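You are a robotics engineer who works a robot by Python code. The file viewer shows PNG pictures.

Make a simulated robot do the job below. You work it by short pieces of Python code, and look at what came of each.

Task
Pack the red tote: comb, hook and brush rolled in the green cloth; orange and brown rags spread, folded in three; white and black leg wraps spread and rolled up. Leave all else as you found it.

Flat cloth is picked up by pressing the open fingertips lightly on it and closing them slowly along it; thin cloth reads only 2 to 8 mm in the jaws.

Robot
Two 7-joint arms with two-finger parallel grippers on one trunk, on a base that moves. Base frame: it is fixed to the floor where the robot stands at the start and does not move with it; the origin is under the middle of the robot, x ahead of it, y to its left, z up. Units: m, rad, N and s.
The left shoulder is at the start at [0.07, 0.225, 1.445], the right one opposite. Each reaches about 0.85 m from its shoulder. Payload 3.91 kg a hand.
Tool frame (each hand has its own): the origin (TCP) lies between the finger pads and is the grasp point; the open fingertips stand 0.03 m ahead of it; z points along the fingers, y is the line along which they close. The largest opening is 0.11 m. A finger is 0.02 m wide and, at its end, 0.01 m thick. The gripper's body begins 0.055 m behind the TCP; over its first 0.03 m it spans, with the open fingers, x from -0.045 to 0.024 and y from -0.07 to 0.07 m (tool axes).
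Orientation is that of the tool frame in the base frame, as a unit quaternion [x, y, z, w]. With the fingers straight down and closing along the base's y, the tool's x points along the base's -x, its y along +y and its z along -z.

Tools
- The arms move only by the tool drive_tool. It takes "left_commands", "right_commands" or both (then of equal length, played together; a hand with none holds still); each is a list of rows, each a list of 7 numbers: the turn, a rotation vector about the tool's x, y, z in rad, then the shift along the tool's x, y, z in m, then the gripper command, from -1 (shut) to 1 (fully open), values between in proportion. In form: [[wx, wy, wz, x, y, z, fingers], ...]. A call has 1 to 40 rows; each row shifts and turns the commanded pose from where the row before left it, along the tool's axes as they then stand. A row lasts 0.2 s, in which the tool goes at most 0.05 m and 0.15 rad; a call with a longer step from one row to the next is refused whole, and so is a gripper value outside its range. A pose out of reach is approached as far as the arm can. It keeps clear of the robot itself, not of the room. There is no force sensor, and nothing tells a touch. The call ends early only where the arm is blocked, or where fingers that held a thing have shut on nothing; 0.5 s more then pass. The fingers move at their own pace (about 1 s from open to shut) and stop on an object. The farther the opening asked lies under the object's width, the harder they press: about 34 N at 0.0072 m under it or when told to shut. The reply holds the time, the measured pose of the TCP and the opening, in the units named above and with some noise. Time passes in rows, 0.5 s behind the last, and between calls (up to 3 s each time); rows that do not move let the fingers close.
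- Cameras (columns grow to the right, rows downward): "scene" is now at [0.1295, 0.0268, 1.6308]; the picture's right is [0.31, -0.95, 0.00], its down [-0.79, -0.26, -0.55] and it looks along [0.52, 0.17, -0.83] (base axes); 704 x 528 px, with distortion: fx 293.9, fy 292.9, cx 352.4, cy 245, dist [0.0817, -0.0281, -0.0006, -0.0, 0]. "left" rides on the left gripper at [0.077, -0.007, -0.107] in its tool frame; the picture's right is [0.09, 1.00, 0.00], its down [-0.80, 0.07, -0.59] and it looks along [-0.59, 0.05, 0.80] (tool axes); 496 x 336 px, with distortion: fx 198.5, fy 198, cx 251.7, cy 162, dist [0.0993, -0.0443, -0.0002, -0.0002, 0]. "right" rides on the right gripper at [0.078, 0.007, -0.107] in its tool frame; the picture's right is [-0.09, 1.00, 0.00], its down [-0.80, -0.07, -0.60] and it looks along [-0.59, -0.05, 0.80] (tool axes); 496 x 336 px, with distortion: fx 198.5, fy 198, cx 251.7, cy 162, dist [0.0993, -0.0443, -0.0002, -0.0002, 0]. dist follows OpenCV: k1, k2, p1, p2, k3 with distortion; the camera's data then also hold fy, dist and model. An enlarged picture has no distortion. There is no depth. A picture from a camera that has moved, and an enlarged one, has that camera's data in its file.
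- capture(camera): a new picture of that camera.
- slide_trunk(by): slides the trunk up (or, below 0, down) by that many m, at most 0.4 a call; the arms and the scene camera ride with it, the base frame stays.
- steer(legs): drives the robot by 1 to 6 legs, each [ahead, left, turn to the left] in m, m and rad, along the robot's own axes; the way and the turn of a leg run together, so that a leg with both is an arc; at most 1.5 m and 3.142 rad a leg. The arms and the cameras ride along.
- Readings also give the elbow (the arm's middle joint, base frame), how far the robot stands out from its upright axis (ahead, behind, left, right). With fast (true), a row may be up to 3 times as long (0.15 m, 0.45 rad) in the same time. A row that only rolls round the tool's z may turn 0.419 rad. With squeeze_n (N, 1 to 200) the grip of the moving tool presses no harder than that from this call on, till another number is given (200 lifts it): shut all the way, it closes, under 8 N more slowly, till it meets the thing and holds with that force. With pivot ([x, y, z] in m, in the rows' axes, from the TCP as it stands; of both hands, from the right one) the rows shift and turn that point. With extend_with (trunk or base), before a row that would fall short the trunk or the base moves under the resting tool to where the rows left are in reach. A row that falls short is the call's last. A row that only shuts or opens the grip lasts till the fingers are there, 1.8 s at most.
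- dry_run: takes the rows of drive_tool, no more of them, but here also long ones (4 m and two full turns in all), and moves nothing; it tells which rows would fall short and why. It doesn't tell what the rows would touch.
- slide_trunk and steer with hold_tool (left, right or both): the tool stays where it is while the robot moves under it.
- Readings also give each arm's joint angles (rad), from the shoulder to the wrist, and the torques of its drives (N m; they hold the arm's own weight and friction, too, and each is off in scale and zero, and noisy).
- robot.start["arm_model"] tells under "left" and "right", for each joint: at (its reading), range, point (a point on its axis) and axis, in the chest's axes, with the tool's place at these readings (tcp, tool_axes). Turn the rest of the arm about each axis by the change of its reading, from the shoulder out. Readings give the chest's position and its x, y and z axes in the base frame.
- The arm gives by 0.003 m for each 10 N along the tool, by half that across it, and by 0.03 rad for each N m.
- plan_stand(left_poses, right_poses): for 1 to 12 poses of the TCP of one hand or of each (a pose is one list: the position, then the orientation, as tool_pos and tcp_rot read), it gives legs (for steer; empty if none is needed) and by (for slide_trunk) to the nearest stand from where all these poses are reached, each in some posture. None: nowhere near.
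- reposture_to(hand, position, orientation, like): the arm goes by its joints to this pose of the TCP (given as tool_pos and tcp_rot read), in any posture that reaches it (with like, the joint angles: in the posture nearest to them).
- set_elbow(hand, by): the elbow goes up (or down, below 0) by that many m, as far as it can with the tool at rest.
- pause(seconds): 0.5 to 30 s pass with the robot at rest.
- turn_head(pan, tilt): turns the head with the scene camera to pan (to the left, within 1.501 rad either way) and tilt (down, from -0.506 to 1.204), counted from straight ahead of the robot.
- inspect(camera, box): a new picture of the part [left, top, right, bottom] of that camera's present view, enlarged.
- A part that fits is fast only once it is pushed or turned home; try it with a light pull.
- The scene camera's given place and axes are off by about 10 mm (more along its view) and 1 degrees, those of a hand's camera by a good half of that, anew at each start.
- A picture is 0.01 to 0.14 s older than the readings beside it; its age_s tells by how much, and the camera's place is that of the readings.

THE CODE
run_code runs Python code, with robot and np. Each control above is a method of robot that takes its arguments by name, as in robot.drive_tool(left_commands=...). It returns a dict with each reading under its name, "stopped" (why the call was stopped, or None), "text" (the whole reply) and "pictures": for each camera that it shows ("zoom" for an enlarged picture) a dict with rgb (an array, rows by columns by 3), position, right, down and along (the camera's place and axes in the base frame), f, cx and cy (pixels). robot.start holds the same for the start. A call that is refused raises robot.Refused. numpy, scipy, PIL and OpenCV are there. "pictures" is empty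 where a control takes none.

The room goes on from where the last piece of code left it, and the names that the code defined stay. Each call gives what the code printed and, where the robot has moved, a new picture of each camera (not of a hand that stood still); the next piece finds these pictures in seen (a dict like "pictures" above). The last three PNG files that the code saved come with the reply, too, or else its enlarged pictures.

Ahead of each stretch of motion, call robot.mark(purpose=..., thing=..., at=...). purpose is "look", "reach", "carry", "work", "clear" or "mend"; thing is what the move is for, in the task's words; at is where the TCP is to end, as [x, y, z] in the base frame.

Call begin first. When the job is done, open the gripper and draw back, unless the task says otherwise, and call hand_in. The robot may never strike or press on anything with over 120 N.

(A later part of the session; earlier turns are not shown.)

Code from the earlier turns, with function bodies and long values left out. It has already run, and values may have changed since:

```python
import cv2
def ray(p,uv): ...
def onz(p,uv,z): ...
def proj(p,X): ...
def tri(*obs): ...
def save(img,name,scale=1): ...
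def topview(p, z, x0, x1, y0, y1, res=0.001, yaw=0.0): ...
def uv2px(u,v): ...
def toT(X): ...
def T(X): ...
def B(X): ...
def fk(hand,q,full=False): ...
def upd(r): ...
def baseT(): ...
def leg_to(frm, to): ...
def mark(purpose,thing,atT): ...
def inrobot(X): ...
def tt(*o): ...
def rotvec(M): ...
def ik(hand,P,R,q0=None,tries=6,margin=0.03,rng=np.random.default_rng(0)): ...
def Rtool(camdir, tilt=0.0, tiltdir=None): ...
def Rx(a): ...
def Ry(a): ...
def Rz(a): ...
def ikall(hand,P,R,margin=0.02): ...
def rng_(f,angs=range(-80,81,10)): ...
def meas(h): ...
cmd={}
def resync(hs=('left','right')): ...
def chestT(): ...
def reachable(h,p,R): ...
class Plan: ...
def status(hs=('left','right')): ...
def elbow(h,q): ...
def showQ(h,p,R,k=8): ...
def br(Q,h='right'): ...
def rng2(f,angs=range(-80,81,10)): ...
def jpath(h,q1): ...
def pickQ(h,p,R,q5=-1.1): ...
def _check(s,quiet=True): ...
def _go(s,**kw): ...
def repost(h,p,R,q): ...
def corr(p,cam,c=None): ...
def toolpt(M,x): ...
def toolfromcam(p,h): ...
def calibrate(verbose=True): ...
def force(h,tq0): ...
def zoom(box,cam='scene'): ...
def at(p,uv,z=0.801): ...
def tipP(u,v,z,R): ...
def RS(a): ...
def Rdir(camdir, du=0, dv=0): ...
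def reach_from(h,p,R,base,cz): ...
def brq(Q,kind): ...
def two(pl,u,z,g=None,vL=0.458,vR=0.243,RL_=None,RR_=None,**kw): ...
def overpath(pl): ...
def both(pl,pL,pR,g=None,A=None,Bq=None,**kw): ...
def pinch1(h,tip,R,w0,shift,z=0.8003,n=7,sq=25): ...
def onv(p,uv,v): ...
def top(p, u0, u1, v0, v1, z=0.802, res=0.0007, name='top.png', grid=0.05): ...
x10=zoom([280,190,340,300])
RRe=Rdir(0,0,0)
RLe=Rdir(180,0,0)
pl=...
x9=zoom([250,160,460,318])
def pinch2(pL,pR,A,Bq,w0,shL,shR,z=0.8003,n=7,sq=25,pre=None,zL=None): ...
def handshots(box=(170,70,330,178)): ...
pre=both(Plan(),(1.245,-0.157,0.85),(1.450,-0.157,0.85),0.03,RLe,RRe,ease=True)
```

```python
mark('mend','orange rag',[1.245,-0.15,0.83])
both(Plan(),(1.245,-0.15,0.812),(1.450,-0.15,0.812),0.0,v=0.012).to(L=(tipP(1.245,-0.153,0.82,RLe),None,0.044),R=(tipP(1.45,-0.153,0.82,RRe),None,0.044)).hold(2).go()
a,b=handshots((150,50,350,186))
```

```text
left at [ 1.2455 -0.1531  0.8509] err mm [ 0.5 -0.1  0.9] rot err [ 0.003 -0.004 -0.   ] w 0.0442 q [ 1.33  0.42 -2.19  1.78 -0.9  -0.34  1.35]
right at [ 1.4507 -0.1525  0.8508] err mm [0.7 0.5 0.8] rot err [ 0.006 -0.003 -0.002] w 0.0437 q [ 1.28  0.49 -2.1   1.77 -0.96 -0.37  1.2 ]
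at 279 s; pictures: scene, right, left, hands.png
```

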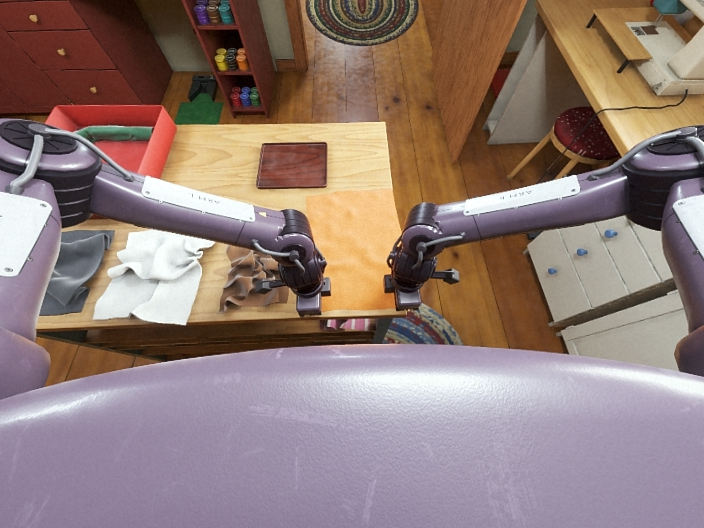

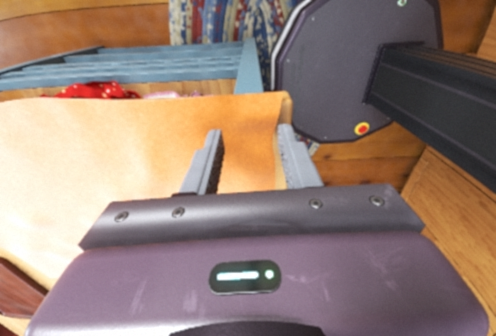

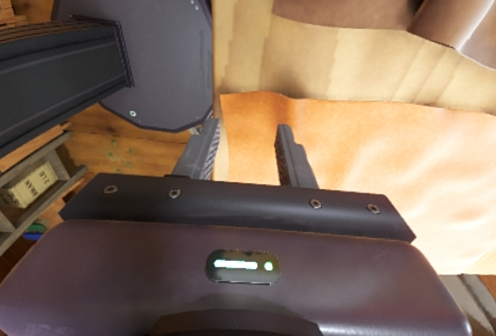

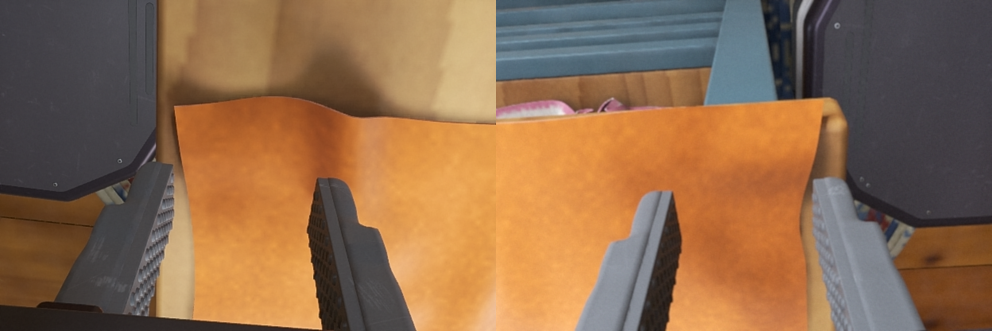

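```python
eL=[at(a,uv,.803) for uv in[(176,106),(181,145),(187,185),(193,240)]];eR=[at(b,uv,.803) for uv in[(328,99),(317,150),(306,200),(302,250)]];print(eL,eR)
vL=np.interp(1.245,[e[0] for e in eL],[e[1] for e in eL]);vR=np.interp(1.45,[e[0] for e in eR][::-1],[e[1] for e in eR][::-1]);print(vL,vR)
resync()
def pinchdown(pL,pR,A,Bq,w0,shL,shR,z=0.8003,n=8,sq=25,pre=None):
    def zc(R): return z+0.01*abs(R[2,0])
    pl=pre or Plan()
    both(pl,(*pL,zc(A)),(*pR,zc(Bq)),w0,A,Bq,v=0.009).hold(1)
    both(pl,(*np.add(pL,shL),zc(A)),(*np.add(pR,shR),zc(Bq)),0.0,n=n).hold(3)
    return pl.go(squeeze_n=sq)
pre=both(Plan(),(1.245,vL+0.016,0.815),(1.45,vR+0.016,0.815),0.044,RLe,RRe,v=0.01)
pinchdown((1.245,vL+0.016),(1.45,vR+0.016),RLe,RRe,0.044,(0,0.011),(0,0.011),pre=pre)
handshots();
```

```text
[array([ 1.2236, -0.1761,  0.803 ]), array([ 1.2368, -0.1744,  0.803 ]), array([ 1.2516, -0.1722,  0.803 ]), array([ 1.275 , -0.1695,  0.803 ])] [array([ 1.4807, -0.1804,  0.803 ]), array([ 1.4639, -0.1767,  0.803 ]), array([ 1.4452, -0.1726,  0.803 ]), array([ 1.4236, -0.1706,  0.803 ])]
-0.1731641563161309 -0.1736812832914384
left at [ 1.2457 -0.147   0.8317] err mm [ 0.7 -0.8  1.4] rot err [ 0.001  0.004 -0.002] w 0.0026 q [ 1.29  0.39 -2.19  1.7  -0.88 -0.33  1.31]
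right at [ 1.4488 -0.1486  0.8318] err mm [-1.2 -1.9  1.5] rot err [-0.004  0.001 -0.004] w 0.0026 q [ 1.24  0.46 -2.1   1.69 -0.92 -0.36  1.16]
at 282 s; pictures: scene, right, left, hands.png
```

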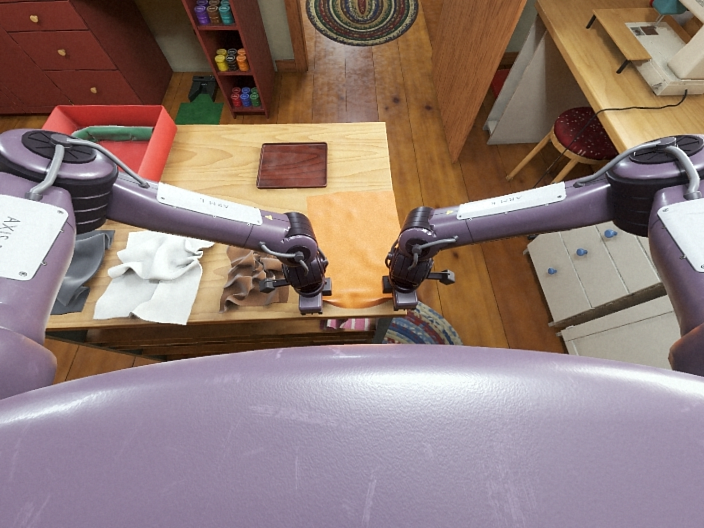

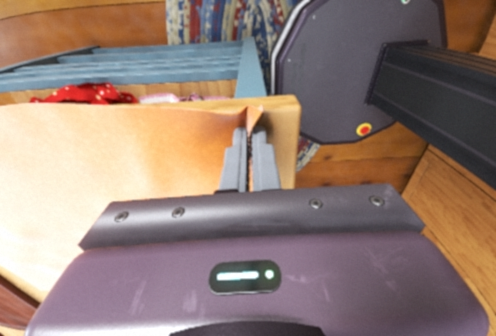

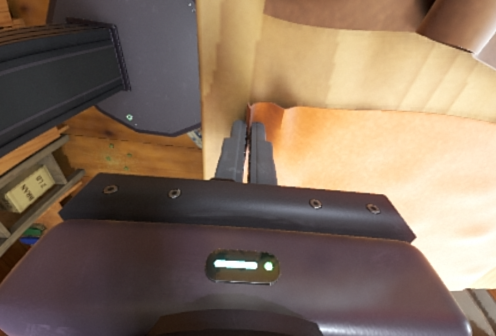

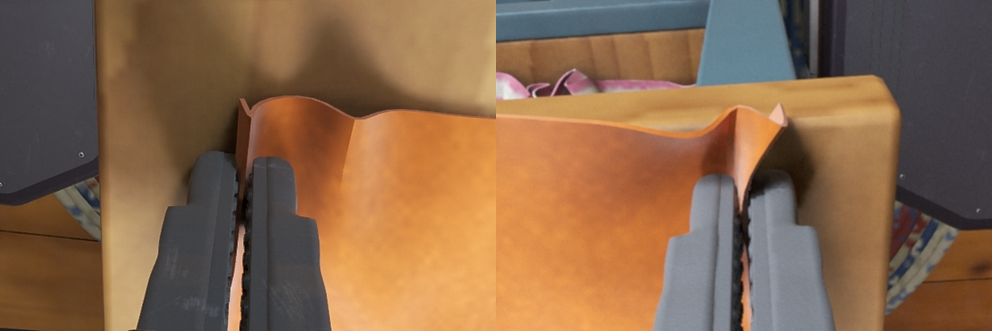

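```python
mark('work','orange rag',[1.228,-0.165,1.0])
both(Plan(),(1.229,-0.165,0.975),(1.436,-0.165,0.975),None,Rdir(180,0,8),Rdir(0,0,8),via={'left':[[1.24,-0.165,0.88]],'right':[[1.445,-0.165,0.88]]},v=0.025,ease=True).go()
x9=zoom([250,160,460,318]);top(x9,1.12,1.52,-0.22,0.25);
```

```text
left at [ 1.2298 -0.1684  1.0048] err mm [0.8 0.8 0.1] rot err [-0.002  0.003  0.   ] w 0.0026 q [ 1.64  0.57 -2.03  2.28 -1.23 -0.35  1.69]
right at [ 1.4355 -0.1694  1.0041] err mm [-0.5 -0.2 -0.6] rot err [-0.006  0.003 -0.004] w 0.0026 q [ 1.61  0.53 -1.99  2.23 -1.23 -0.33  1.62]
at 285 s; pictures: scene, right, left, top.png
```

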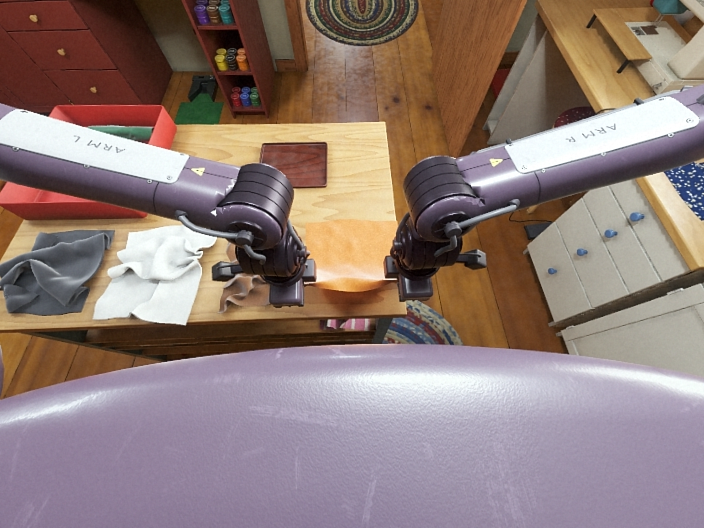

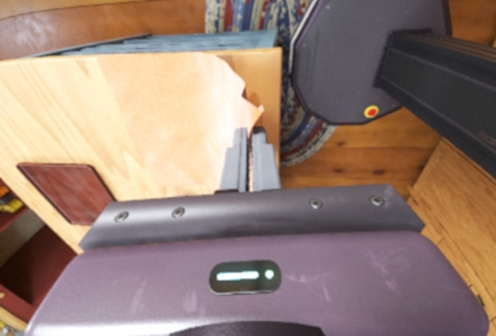

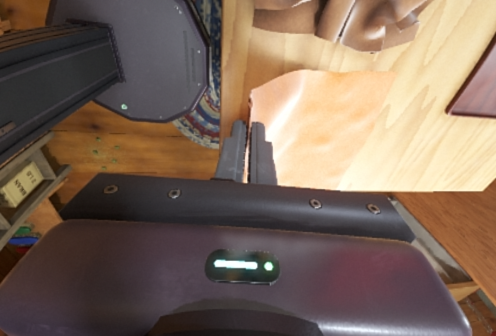

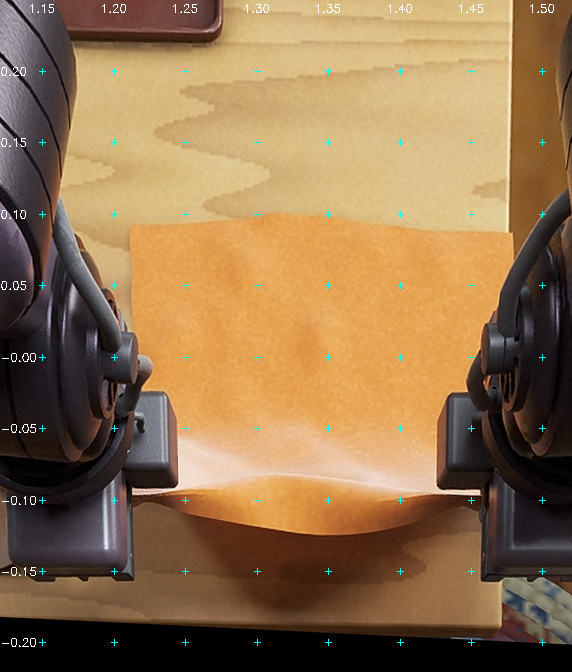

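```python
mark('work','orange rag',[1.238,-0.078,0.84])
uA,uB=1.238,1.447
pl=both(Plan(),(uA,-0.16,0.885),(uB,-0.16,0.885),None,RLe,RRe,v=0.025)
both(pl,(uA,-0.079,0.811),(uB,-0.079,0.811),None,via={'left':[[uA,-0.10,0.895]],'right':[[uB,-0.10,0.895]]},v=0.015)
pl.to(L=(None,None,0.018),R=(None,None,0.018)).hold(1)
both(pl,(uA,-0.066,0.8065),(uB,-0.066,0.8065),None,v=0.008)
both(pl,(uA,-0.025,0.8065),(uB,-0.025,0.8065),None,v=0.012)
both(pl,(uA,0.05,0.845),(uB,0.05,0.845),0.044,Rdir(180,0,4),Rdir(0,0,4),v=0.03)
pl.go()
x9=zoom([250,170,460,328]);top(x9,1.12,1.52,-0.22,0.2);a,b=handshots((110,20,390,210))
```

```text
left at [1.2383 0.0481 0.8747] err mm [ 0.3  0.2 -0.2] rot err [-0.005 -0.     0.002] w 0.0437 q [ 1.41  0.26 -2.13  1.17 -0.92  0.02  1.02]
right at [1.4473 0.0475 0.874 ] err mm [ 0.3 -0.4 -0.9] rot err [-0.005 -0.    -0.004] w 0.0445 q [ 1.38  0.22 -2.09  1.11 -0.95  0.03  0.93]
at 290 s; pictures: scene, right, left, top.png, hands.png
```

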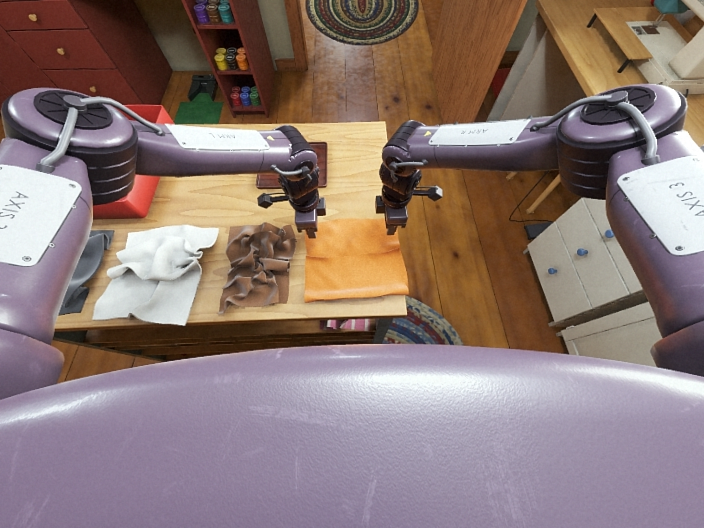

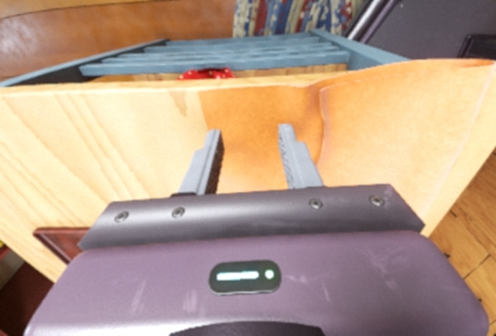

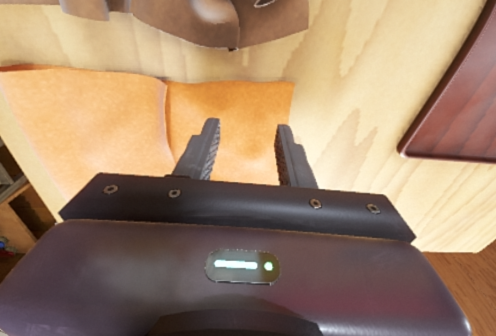

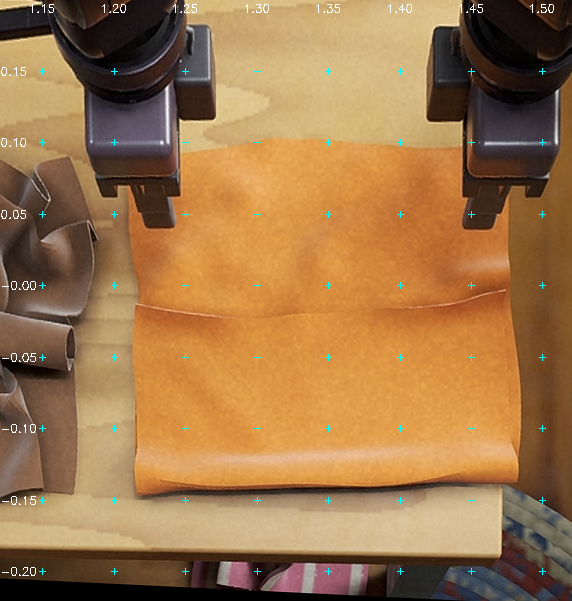

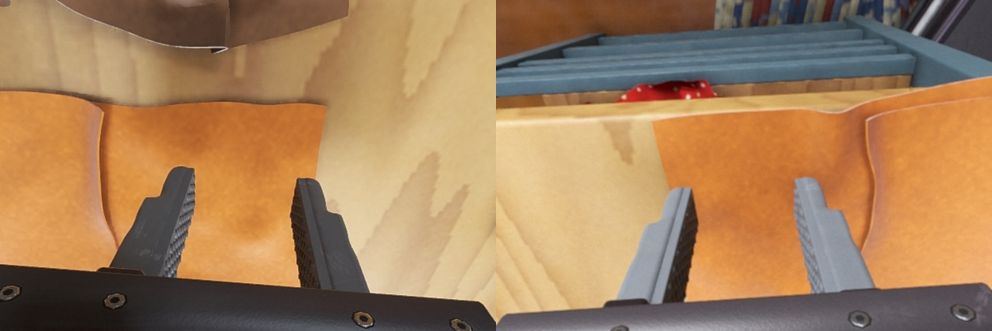

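```python
eL=[at(a,uv,.802) for uv in[(327,105),(322,140),(318,172)]];eR=[at(b,uv,.802) for uv in[(157,120),(165,155),(173,186)]];print(eL,eR)
def edge_at(pts,x,i=0):
    P=np.array(pts);o=np.argsort(P[:,i]);return float(np.interp(x,P[o,i],P[o,1-i]))
uA,uB=1.234,1.451
vL=edge_at(eL,uA);vR=edge_at(eR,uB);print(vL,vR)
A=Rdir(180,0,2);Bq=Rdir(0,0,2)
mark('reach','orange rag',[uA,vL-0.016,0.83])
pre=both(Plan(),(uA,vL-0.015,0.82),(uB,vR-0.015,0.82),0.042,A,Bq,v=0.016)
pinchdown((uA,vL-0.015),(uB,vR-0.015),A,Bq,0.042,(0,-0.011),(0,-0.011),z=0.8006,pre=pre)
handshots();
```

```text
[array([1.2085, 0.0922, 0.802 ]), array([1.2266, 0.0936, 0.802 ]), array([1.2452, 0.0953, 0.802 ])] [array([1.4753, 0.097 , 0.802 ]), array([1.4563, 0.0972, 0.802 ]), array([1.4374, 0.0969, 0.802 ])]
0.09425514211287772 0.09708565632010661
left at [1.2349 0.0683 0.8319] err mm [0.9 1.1 1.3] rot err [ 0.003 -0.001 -0.002] w 0.0 q [ 1.28  0.13 -2.16  0.86 -0.89  0.14  0.9 ]
right at [1.4509 0.0702 0.8319] err mm [-0.1  0.1  1.3] rot err [ 0.003 -0.003 -0.002] w 0.0 q [ 1.25  0.07 -2.14  0.74 -0.92  0.16  0.8 ]
at 294 s; pictures: scene, right, left, hands.png
```

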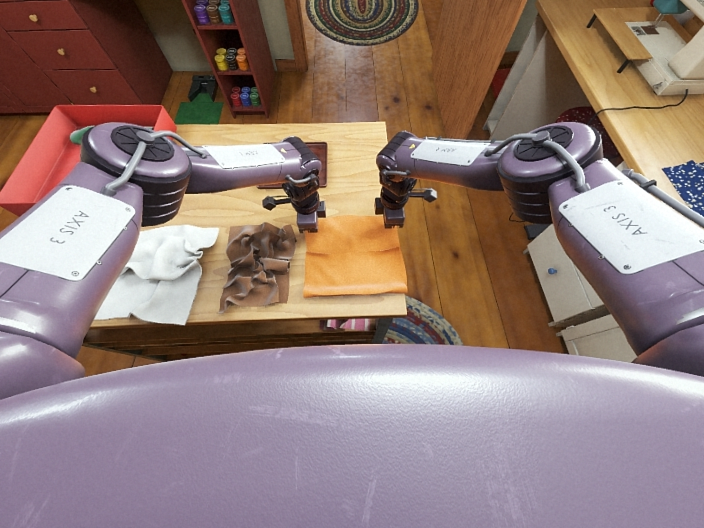

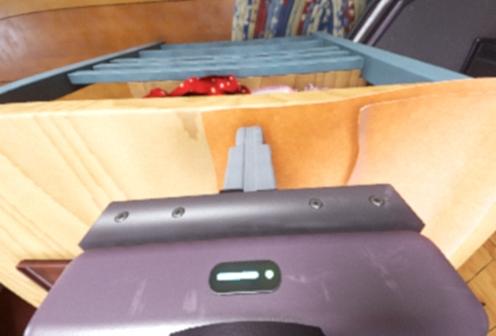

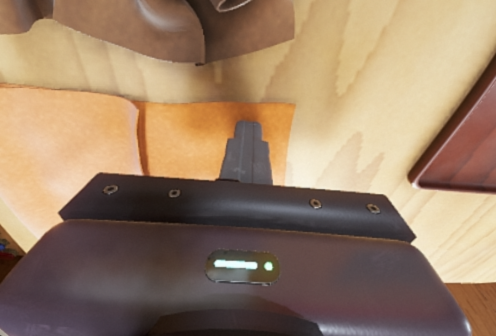

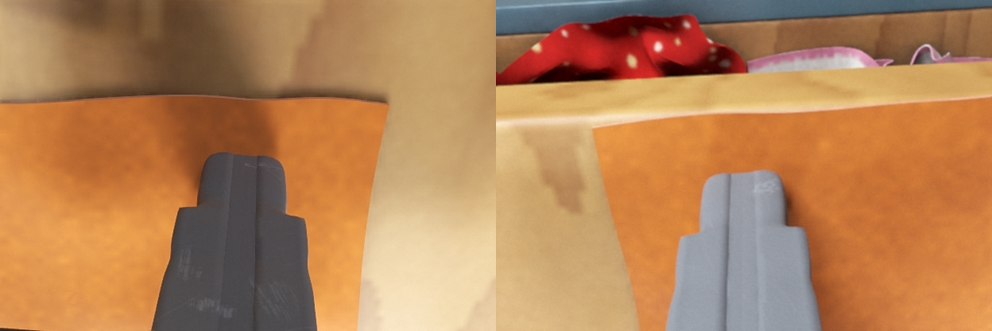

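```python
mark('mend','orange rag',[uA,0.09,0.83])
A=Rdir(180,0,-2.5);Bq=Rdir(0,0,-2.5)
both(Plan(),(uA,0.068,0.815),(uB,0.07,0.815),0.0,v=0.014).go()
upd(robot.slide_trunk(by=-0.05,hold_tool='both'));resync()
both(Plan(),(uA,0.088,0.818),(uB,0.09,0.818),0.044,A,Bq,n=3).go()
a,b=handshots((150,50,350,186))
```

```text
left at [1.2348 0.0675 0.8434] err mm [ 0.8  0.6 -1.6] rot err [-0.004  0.002 -0.002] w 0.0 q [ 1.31  0.15 -2.15  0.9  -0.91  0.13  0.91]
right at [1.4511 0.0674 0.8439] err mm [ 0.1 -1.5 -1.1] rot err [-0.001 -0.002 -0.002] w 0.0 q [ 1.29  0.11 -2.12  0.83 -0.94  0.13  0.82]
left at [1.2346 0.0892 0.8477] err mm [ 0.6 -0.2 -0.3] rot err [ 0.001 -0.003  0.004] w 0.0439 q [ 1.41  0.11 -2.15  0.83 -1.04  0.3   0.87]
right at [1.4511 0.0908 0.8465] err mm [ 0.1 -0.5 -1.5] rot err [ 0.002  0.003 -0.   ] w 0.0439 q [ 1.38  0.03 -2.15  0.7  -1.06  0.34  0.77]
at 298 s; pictures: scene, right, left, hands.png
```

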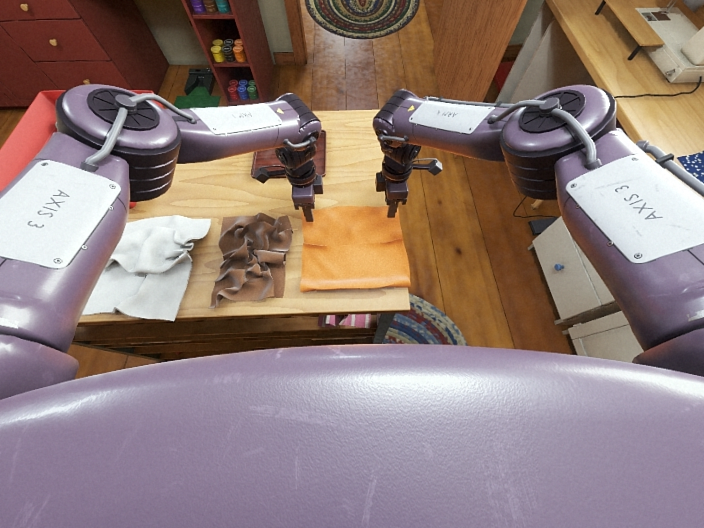

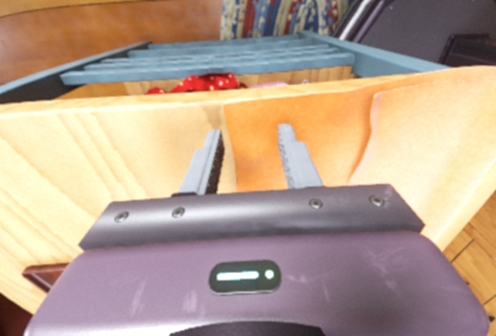

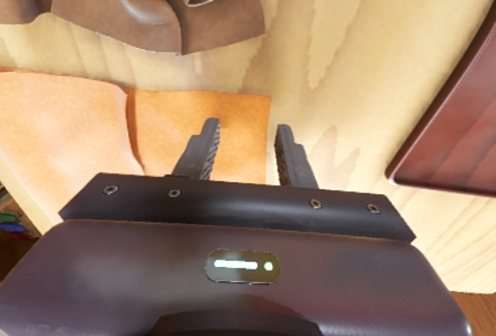

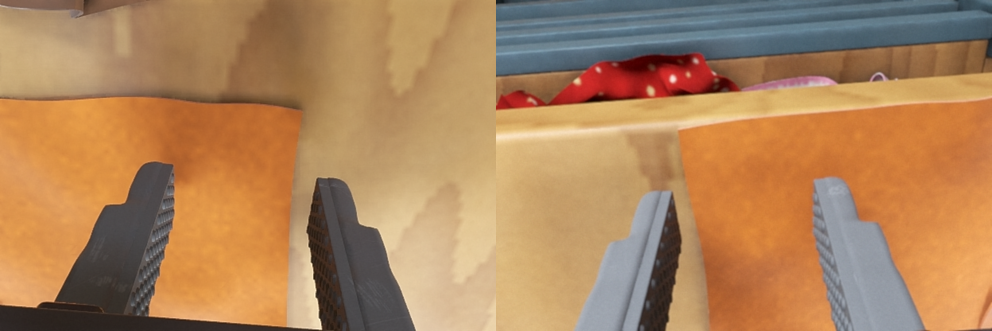

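```python
resync()
eL=[at(a,uv,.802) for uv in[(302,111),(296,160),(291,210)]];eR=[at(b,uv,.802) for uv in[(182,128),(187,180),(200,250)]];print(eL,eR)
uA,uB=1.234,1.446
vL=edge_at(eL,uA);vR=edge_at(eR,uB);print(vL,vR)
pre=both(Plan(),(uA,vL-0.016,0.812),(uB,vR-0.016,0.812),0.044,A,Bq,v=0.01)
pinchdown((uA,vL-0.016),(uB,vR-0.016),A,Bq,0.044,(0,-0.011),(0,-0.011),z=0.7996,pre=pre)
handshots();
```

```text
[array([1.2095, 0.1044, 0.802 ]), array([1.2262, 0.105 , 0.802 ]), array([1.2456, 0.1061, 0.802 ])] [array([1.4767, 0.1081, 0.802 ]), array([1.4585, 0.1094, 0.802 ]), array([1.4294, 0.1092, 0.802 ])]
0.10542038631630635 0.10935145201912953
left at [1.2332 0.0799 0.8315] err mm [-0.8  0.2  1.9] rot err [ 0.003 -0.001 -0.006] w 0.0026 q [ 1.38  0.12 -2.15  0.84 -1.01  0.27  0.87]
right at [1.4455 0.0842 0.8313] err mm [-0.5  0.5  1.7] rot err [ 0.001  0.001 -0.   ] w 0.0026 q [ 1.34  0.01 -2.16  0.67 -1.04  0.33  0.77]
at 301 s; pictures: scene, right, left, hands.png
```

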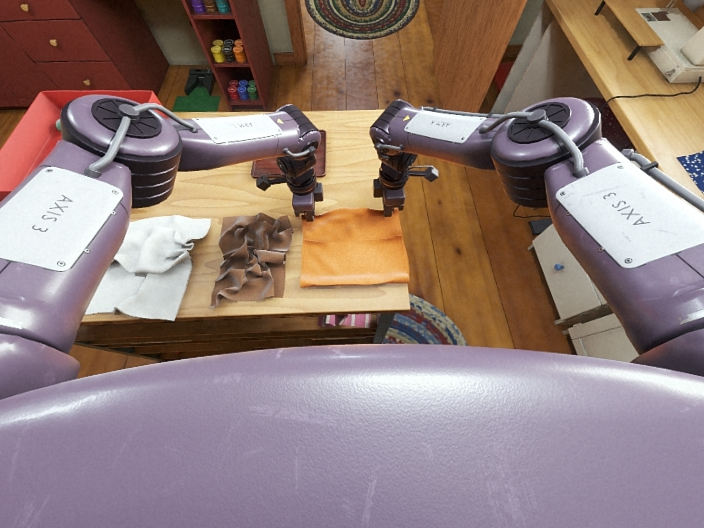

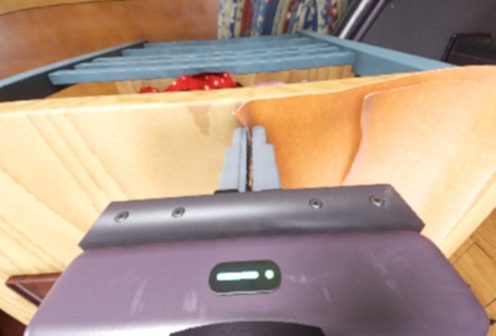

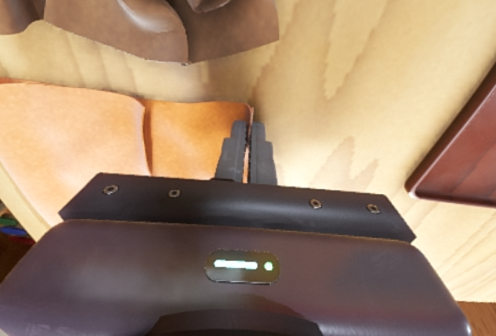

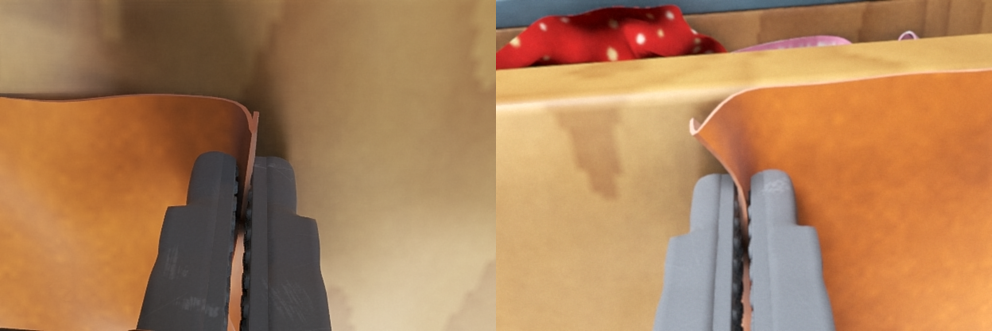

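```python
Lc,Rc,Sc=[corr(seen[k],k) for k in('left','right','scene')]
fe=(at(Lc,(143,110),.807)[1]+at(Rc,(366,105),.807)[1])/2;nf=at(Sc,(355,284),.808)[1];print(fe,nf)
vt=0.081;fl=fe+0.003;ve=fl-(vt-fl)+0.006;print(ve)
mark('work','orange rag',[uA,ve,0.84])
A=Rdir(180,0,14);Bq=Rdir(0,0,14)
pl=both(Plan(),(uA,ve,0.814),(uB,ve,0.814),None,A,Bq,via={'left':[[uA,vt-0.01,0.895],[uA,ve,0.90]],'right':[[uB,vt-0.01,0.895],[uB,ve,0.90]]},v=0.016)
pl.to(L=(None,None,0.018),R=(None,None,0.018)).hold(1)
A=Rdir(180,0,4);Bq=Rdir(0,0,4)
both(pl,(uA,ve-0.013,0.8095),(uB,ve-0.013,0.8095),None,A,Bq,v=0.008)
both(pl,(uA,ve-0.054,0.8095),(uB,ve-0.054,0.8095),None,v=0.012)
both(pl,(uA-0.01,ve-0.065,0.85),(uB+0.01,ve-0.065,0.85),0.03,v=0.02)
pl.go()
x9=zoom([250,170,460,328]);top(x9,1.12,1.52,-0.22,0.12);a,b=handshots((110,20,390,210))
```

```text
0.0016767480070002036 -0.12274996230911583
-0.0656465039859996
left at [ 1.2236 -0.1325  0.8798] err mm [-0.4  0.2 -0.1] rot err [0.003 0.003 0.   ] w 0.0296 q [ 1.5   0.56 -2.12  2.   -1.05 -0.34  1.41]
right at [ 1.4559 -0.1318  0.881 ] err mm [-0.1  0.9  1.1] rot err [-0.002 -0.003 -0.002] w 0.0296 q [ 1.49  0.55 -2.09  1.97 -1.06 -0.32  1.33]
at 311 s; pictures: scene, right, left, top.png, hands.png
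```

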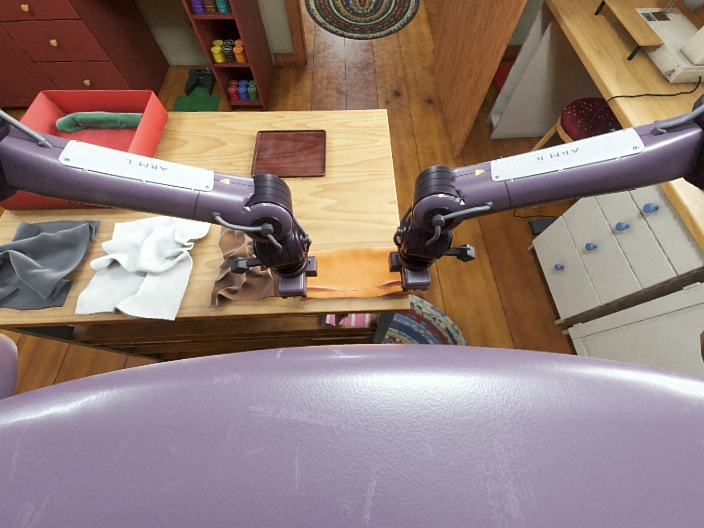

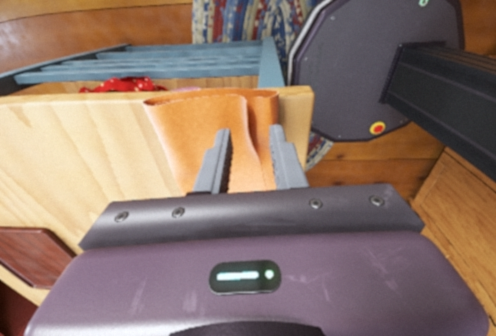

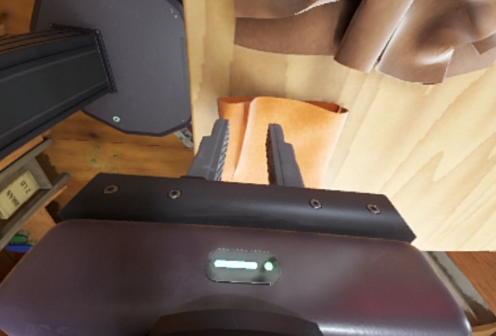

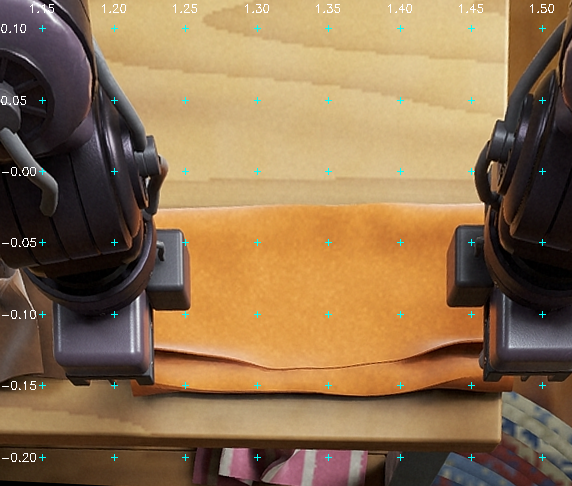

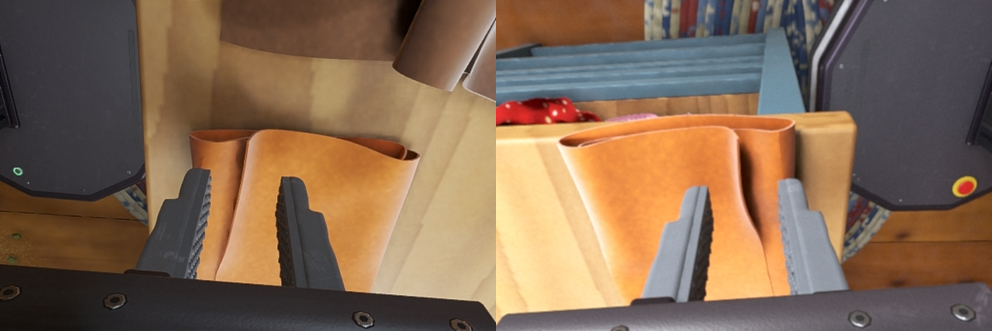

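```python
print([at(a,uv,.804) for uv in[(191,130),(300,131),(420,153)]],[at(b,uv,.804) for uv in[(62,140),(170,116),(298,119)]])
A=Rdir(-90,4,3);Bq=Rdir(-90,-4,3);vm=-0.09
mark('reach','orange rag',[1.227,vm,0.83])
both(Plan(),(1.227,vm,0.835),(1.435,vm,0.845),0.044,A,Bq,ease=True).go()
a,b=handshots((150,50,350,186))
```

```text
[array([ 1.2127, -0.1563,  0.804 ]), array([ 1.2092, -0.0984,  0.804 ]), array([ 1.2169, -0.0269,  0.804 ])] [array([ 1.4753, -0.0233,  0.804 ]), array([ 1.4843, -0.0877,  0.804 ]), array([ 1.4783, -0.1546,  0.804 ])]
left at [ 1.2244 -0.0918  0.8651] err mm [-0.5 -0.3  0.2] rot err [ 0.002  0.003 -0.001] w 0.0437 q [ 1.31  0.65 -1.89  1.84 -1.08 -0.34  2.73]
right at [ 1.4371 -0.0908  0.8755] err mm [-0.   0.7  0.6] rot err [-0.002 -0.004  0.005] w 0.0437 q [ 1.3   0.58 -1.82  1.79 -1.14 -0.32  2.7 ]
at 316 s; pictures: scene, right, left, hands.png
```

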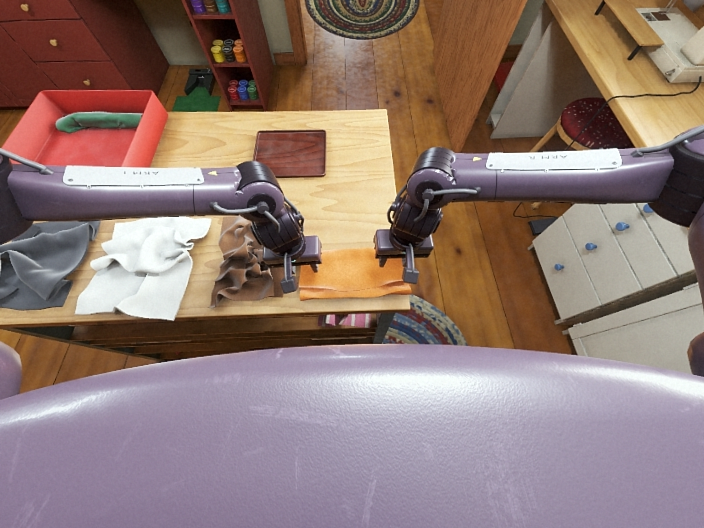

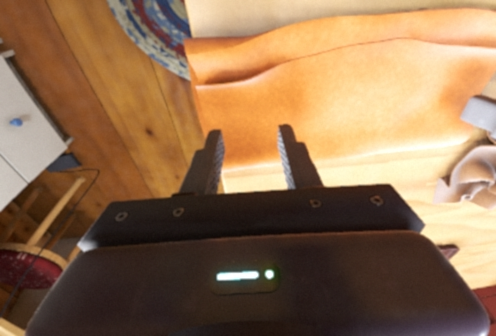

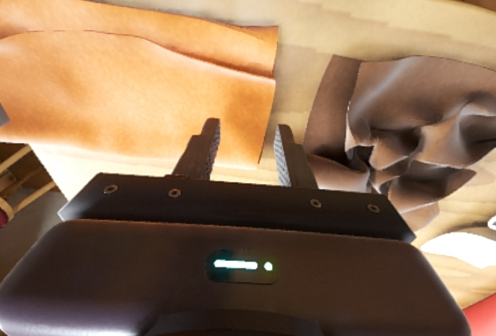

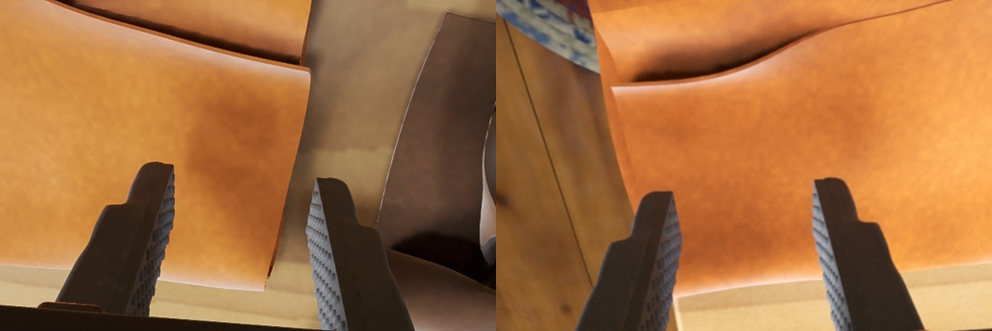

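```python
resync()
eL=[at(a,uv,.804) for uv in[(310,70),(298,150),(284,200),(270,270)]];print(eL)
vm=-0.085;ue=edge_at(eL,vm,1);print(ue)
def pinchone(h,p,R,w0,sh,z,n=8,sq=25):
    k='L' if h=='left' else 'R';z=z+0.01*abs(R[2,0])
    pl=Plan().to(**{k:(tipP(*p,0.822,R),R,w0)},v=0.012).to(**{k:(tipP(*p,z,R),R,w0)},v=0.009).hold(1).to(**{k:(tipP(*np.add(p,sh),z,R),R,0.0)},n=n).hold(3)
    return pl.go(squeeze_n=sq)
pinchone('left',(ue+0.017,vm),A,0.046,(-0.017,0),0.8015)
a,b=handshots((150,50,350,186))
```

```text
[array([ 1.2087, -0.1223,  0.804 ]), array([ 1.2084, -0.0938,  0.804 ]), array([ 1.2106, -0.0722,  0.804 ]), array([ 1.2121, -0.036 ,  0.804 ])]
1.2092903201587093
left at [ 1.209  -0.0857  0.8349] err mm [1.8 0.8 3. ] rot err [-0.002 -0.002  0.002] w 0.0034 q [ 1.25  0.67 -1.91  1.76 -0.99 -0.34  2.62]
at 320 s; pictures: scene, left, hands.png
```

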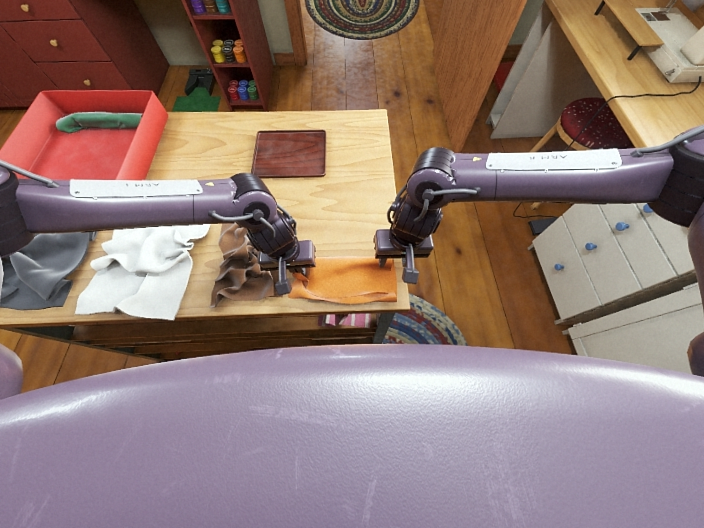

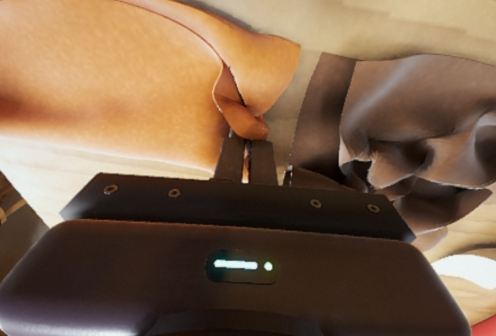

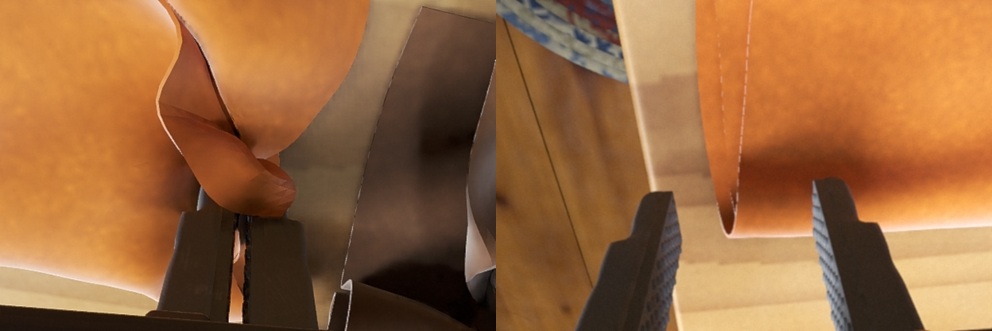

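```python
mark('mend','orange rag',[1.2,vm,0.88])
p=cmd['left'][0]
pl=Plan().to(L=(p+[0.0,0,0.016],None,0.0),v=0.01).to(L=(p+[-0.004,0,0.018],None,0.036),n=2).hold(1).to(L=(p+[-0.008,0,0.05],None,0.04),v=0.016)
pl.go()
a,b=handshots((110,20,390,210));x9=zoom([250,200,440,328]);top(x9,1.12,1.52,-0.22,0.05);
```

```text
left at [ 1.1986 -0.0863  0.8819] err mm [-0.6  0.2 -0. ] rot err [-0.004 -0.002  0.002] w 0.04 q [ 1.35  0.74 -1.87  1.88 -1.1  -0.29  2.68]
at 322 s; pictures: scene, left, hands.png, top.png
```

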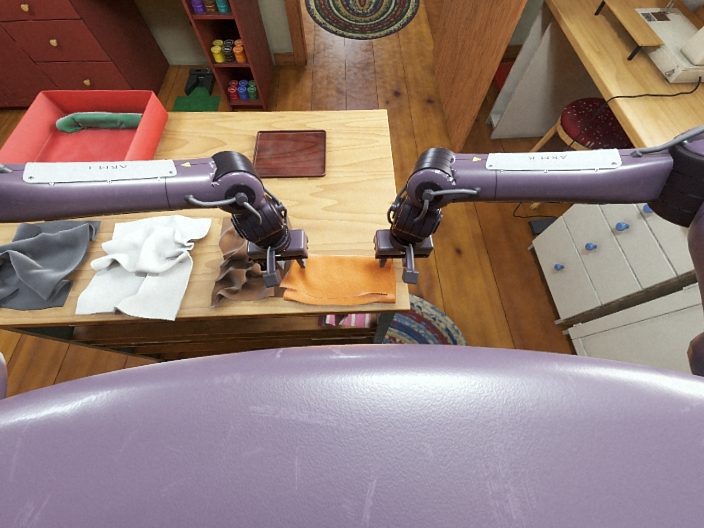

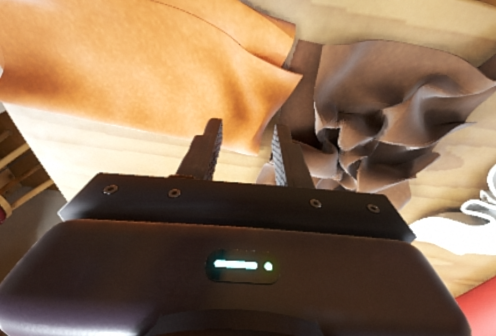

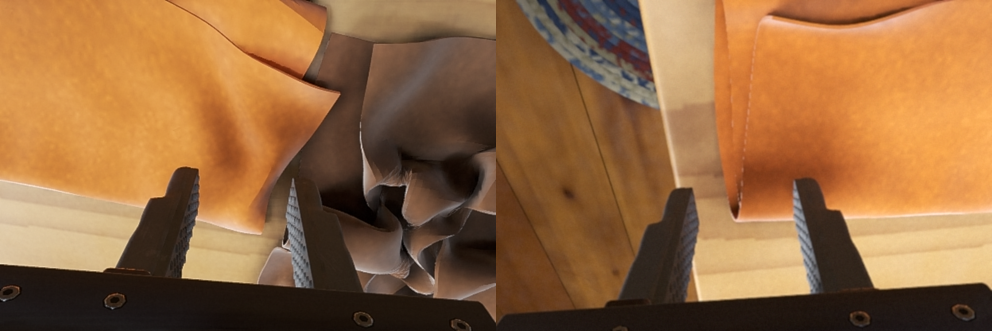

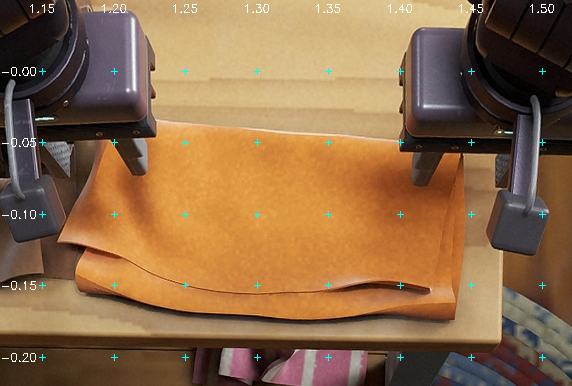

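```python
A=Rdir(178,0,4);Bq=Rdir(-3,0,4)
mark('reach','orange rag',[1.24,-0.145,0.83])
pre=both(Plan(),(1.238,-0.143,0.835),(1.385,-0.149,0.835),0.062,A,Bq,ease=True)
pinchdown((1.238,-0.143),(1.385,-0.149),A,Bq,0.062,(0,0.02),(0,0.02),z=0.8012,n=10,pre=pre)
a,b=handshots((150,40,350,176))
```

```text
left at [ 1.2379 -0.1253  0.8332] err mm [-0.1 -0.2  2. ] rot err [-0.006 -0.003 -0.002] w 0.0122 q [ 1.41  0.47 -2.15  1.84 -0.95 -0.35  1.31]
right at [ 1.3828 -0.1316  0.8363] err mm [-2.2 -0.5  5.1] rot err [-0.004  0.006  0.002] w 0.006 q [ 1.37  0.28 -2.09  1.74 -1.02 -0.33  1.44]
at 330 s; pictures: scene, right, left, hands.png
```

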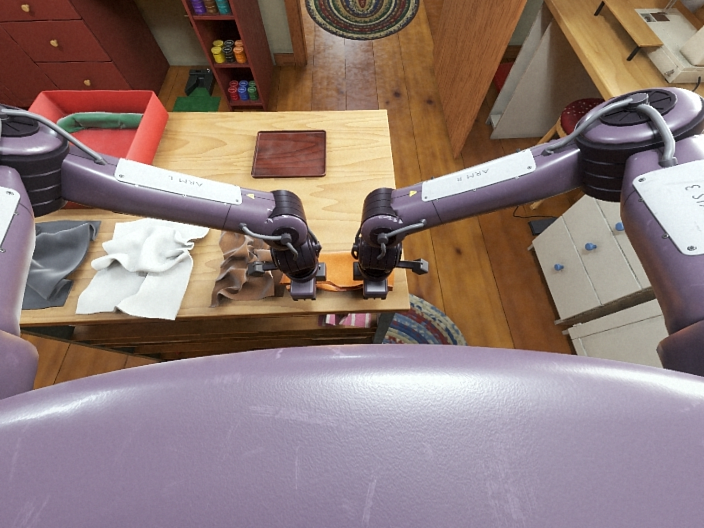

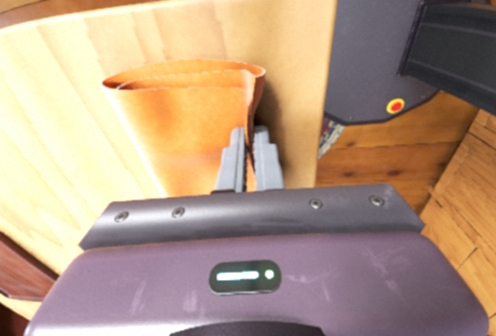

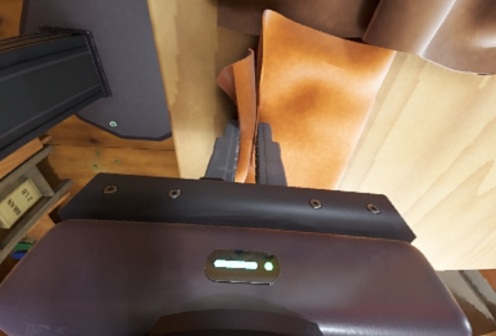

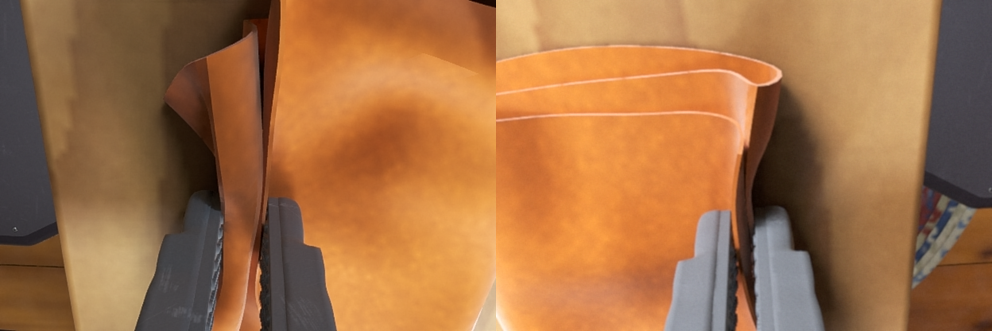

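```python
mark('carry','orange rag',[0.52,0.33,0.86])
A=Rdir(180,0,35);Bq=Rdir(0,0,35)
both(Plan(),(1.255,0.0,0.99),(1.403,0.0,0.99),None,A,Bq,via={'left':[[1.25,-0.10,0.93]],'right':[[1.398,-0.10,0.93]]},v=0.025,ease=True).go()
a,b=handshots((110,0,390,190));x9=zoom([260,130,440,290]);save(x9['rgb'],'b.png')
for cz in(1.25,1.2,1.15):
  for bv in(-0.46,):
    s=''
    for v,z,l in[(0.2,0.99,55),(0.39,0.90,68),(0.36,0.87,62),(0.33,0.835,52),(0.30,0.81,45)]:
        s+=' '+''.join('#' if brq(reach_from(h,tipP(u,v,z,Rdir(c,0,l)),Rdir(c,0,l),(0.60,bv,np.pi/2),cz),'h') else '.' for h,u,c in(('left',0.525,180),('right',0.673,0)))
    print(cz,bv,s)
```

```text
left at [ 1.2554 -0.0165  1.0152] err mm [0.4 0.7 0.6] rot err [-0.003  0.002 -0.006] w 0.0114 q [ 1.76  0.49 -2.01  2.08 -1.2  -0.62  1.58]
right at [ 1.4032 -0.0165  1.0153] err mm [0.2 0.7 0.7] rot err [-0.002  0.004 -0.008] w 0.0031 q [ 1.76  0.4  -2.    2.02 -1.17 -0.59  1.56]
1.25 -0.46  ## .. ## ## ##
1.2 -0.46  ## ## ## ## ##
1.15 -0.46  ## ## ## ## ##
at 334 s; pictures: scene, right, left, hands.png, b.png
```

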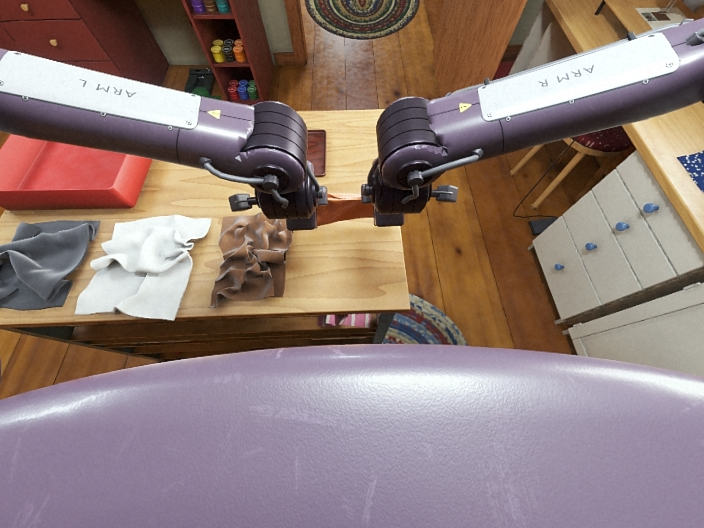

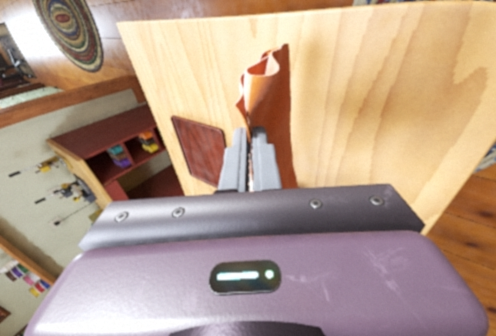

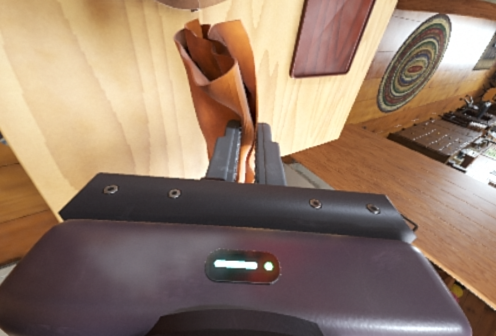

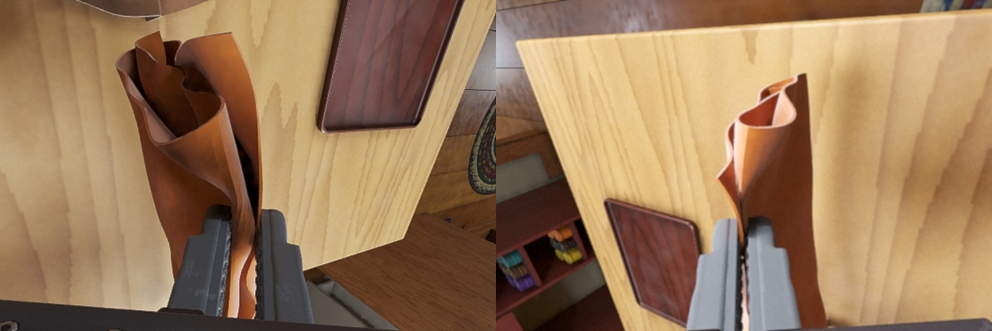

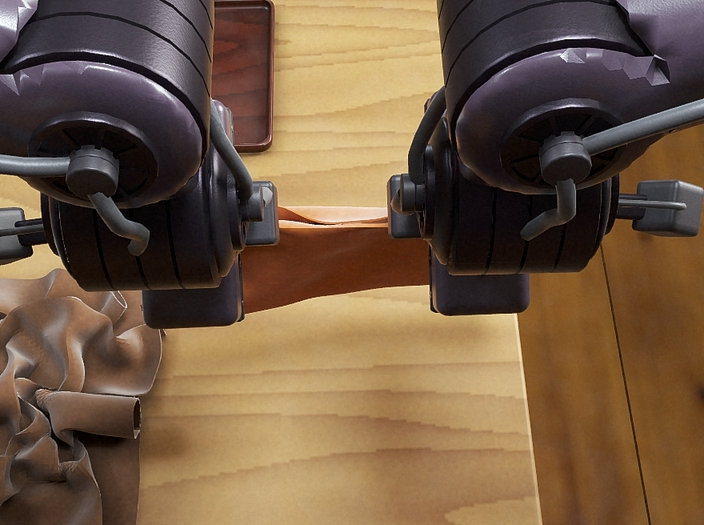

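```python
a=zoom([165,15,335,130],'left');b=zoom([175,30,335,138],'right');save(np.concatenate([a['rgb'],b['rgb']],1),'a.png',1.4)
```

```text
at 334 s; pictures: a.png
```

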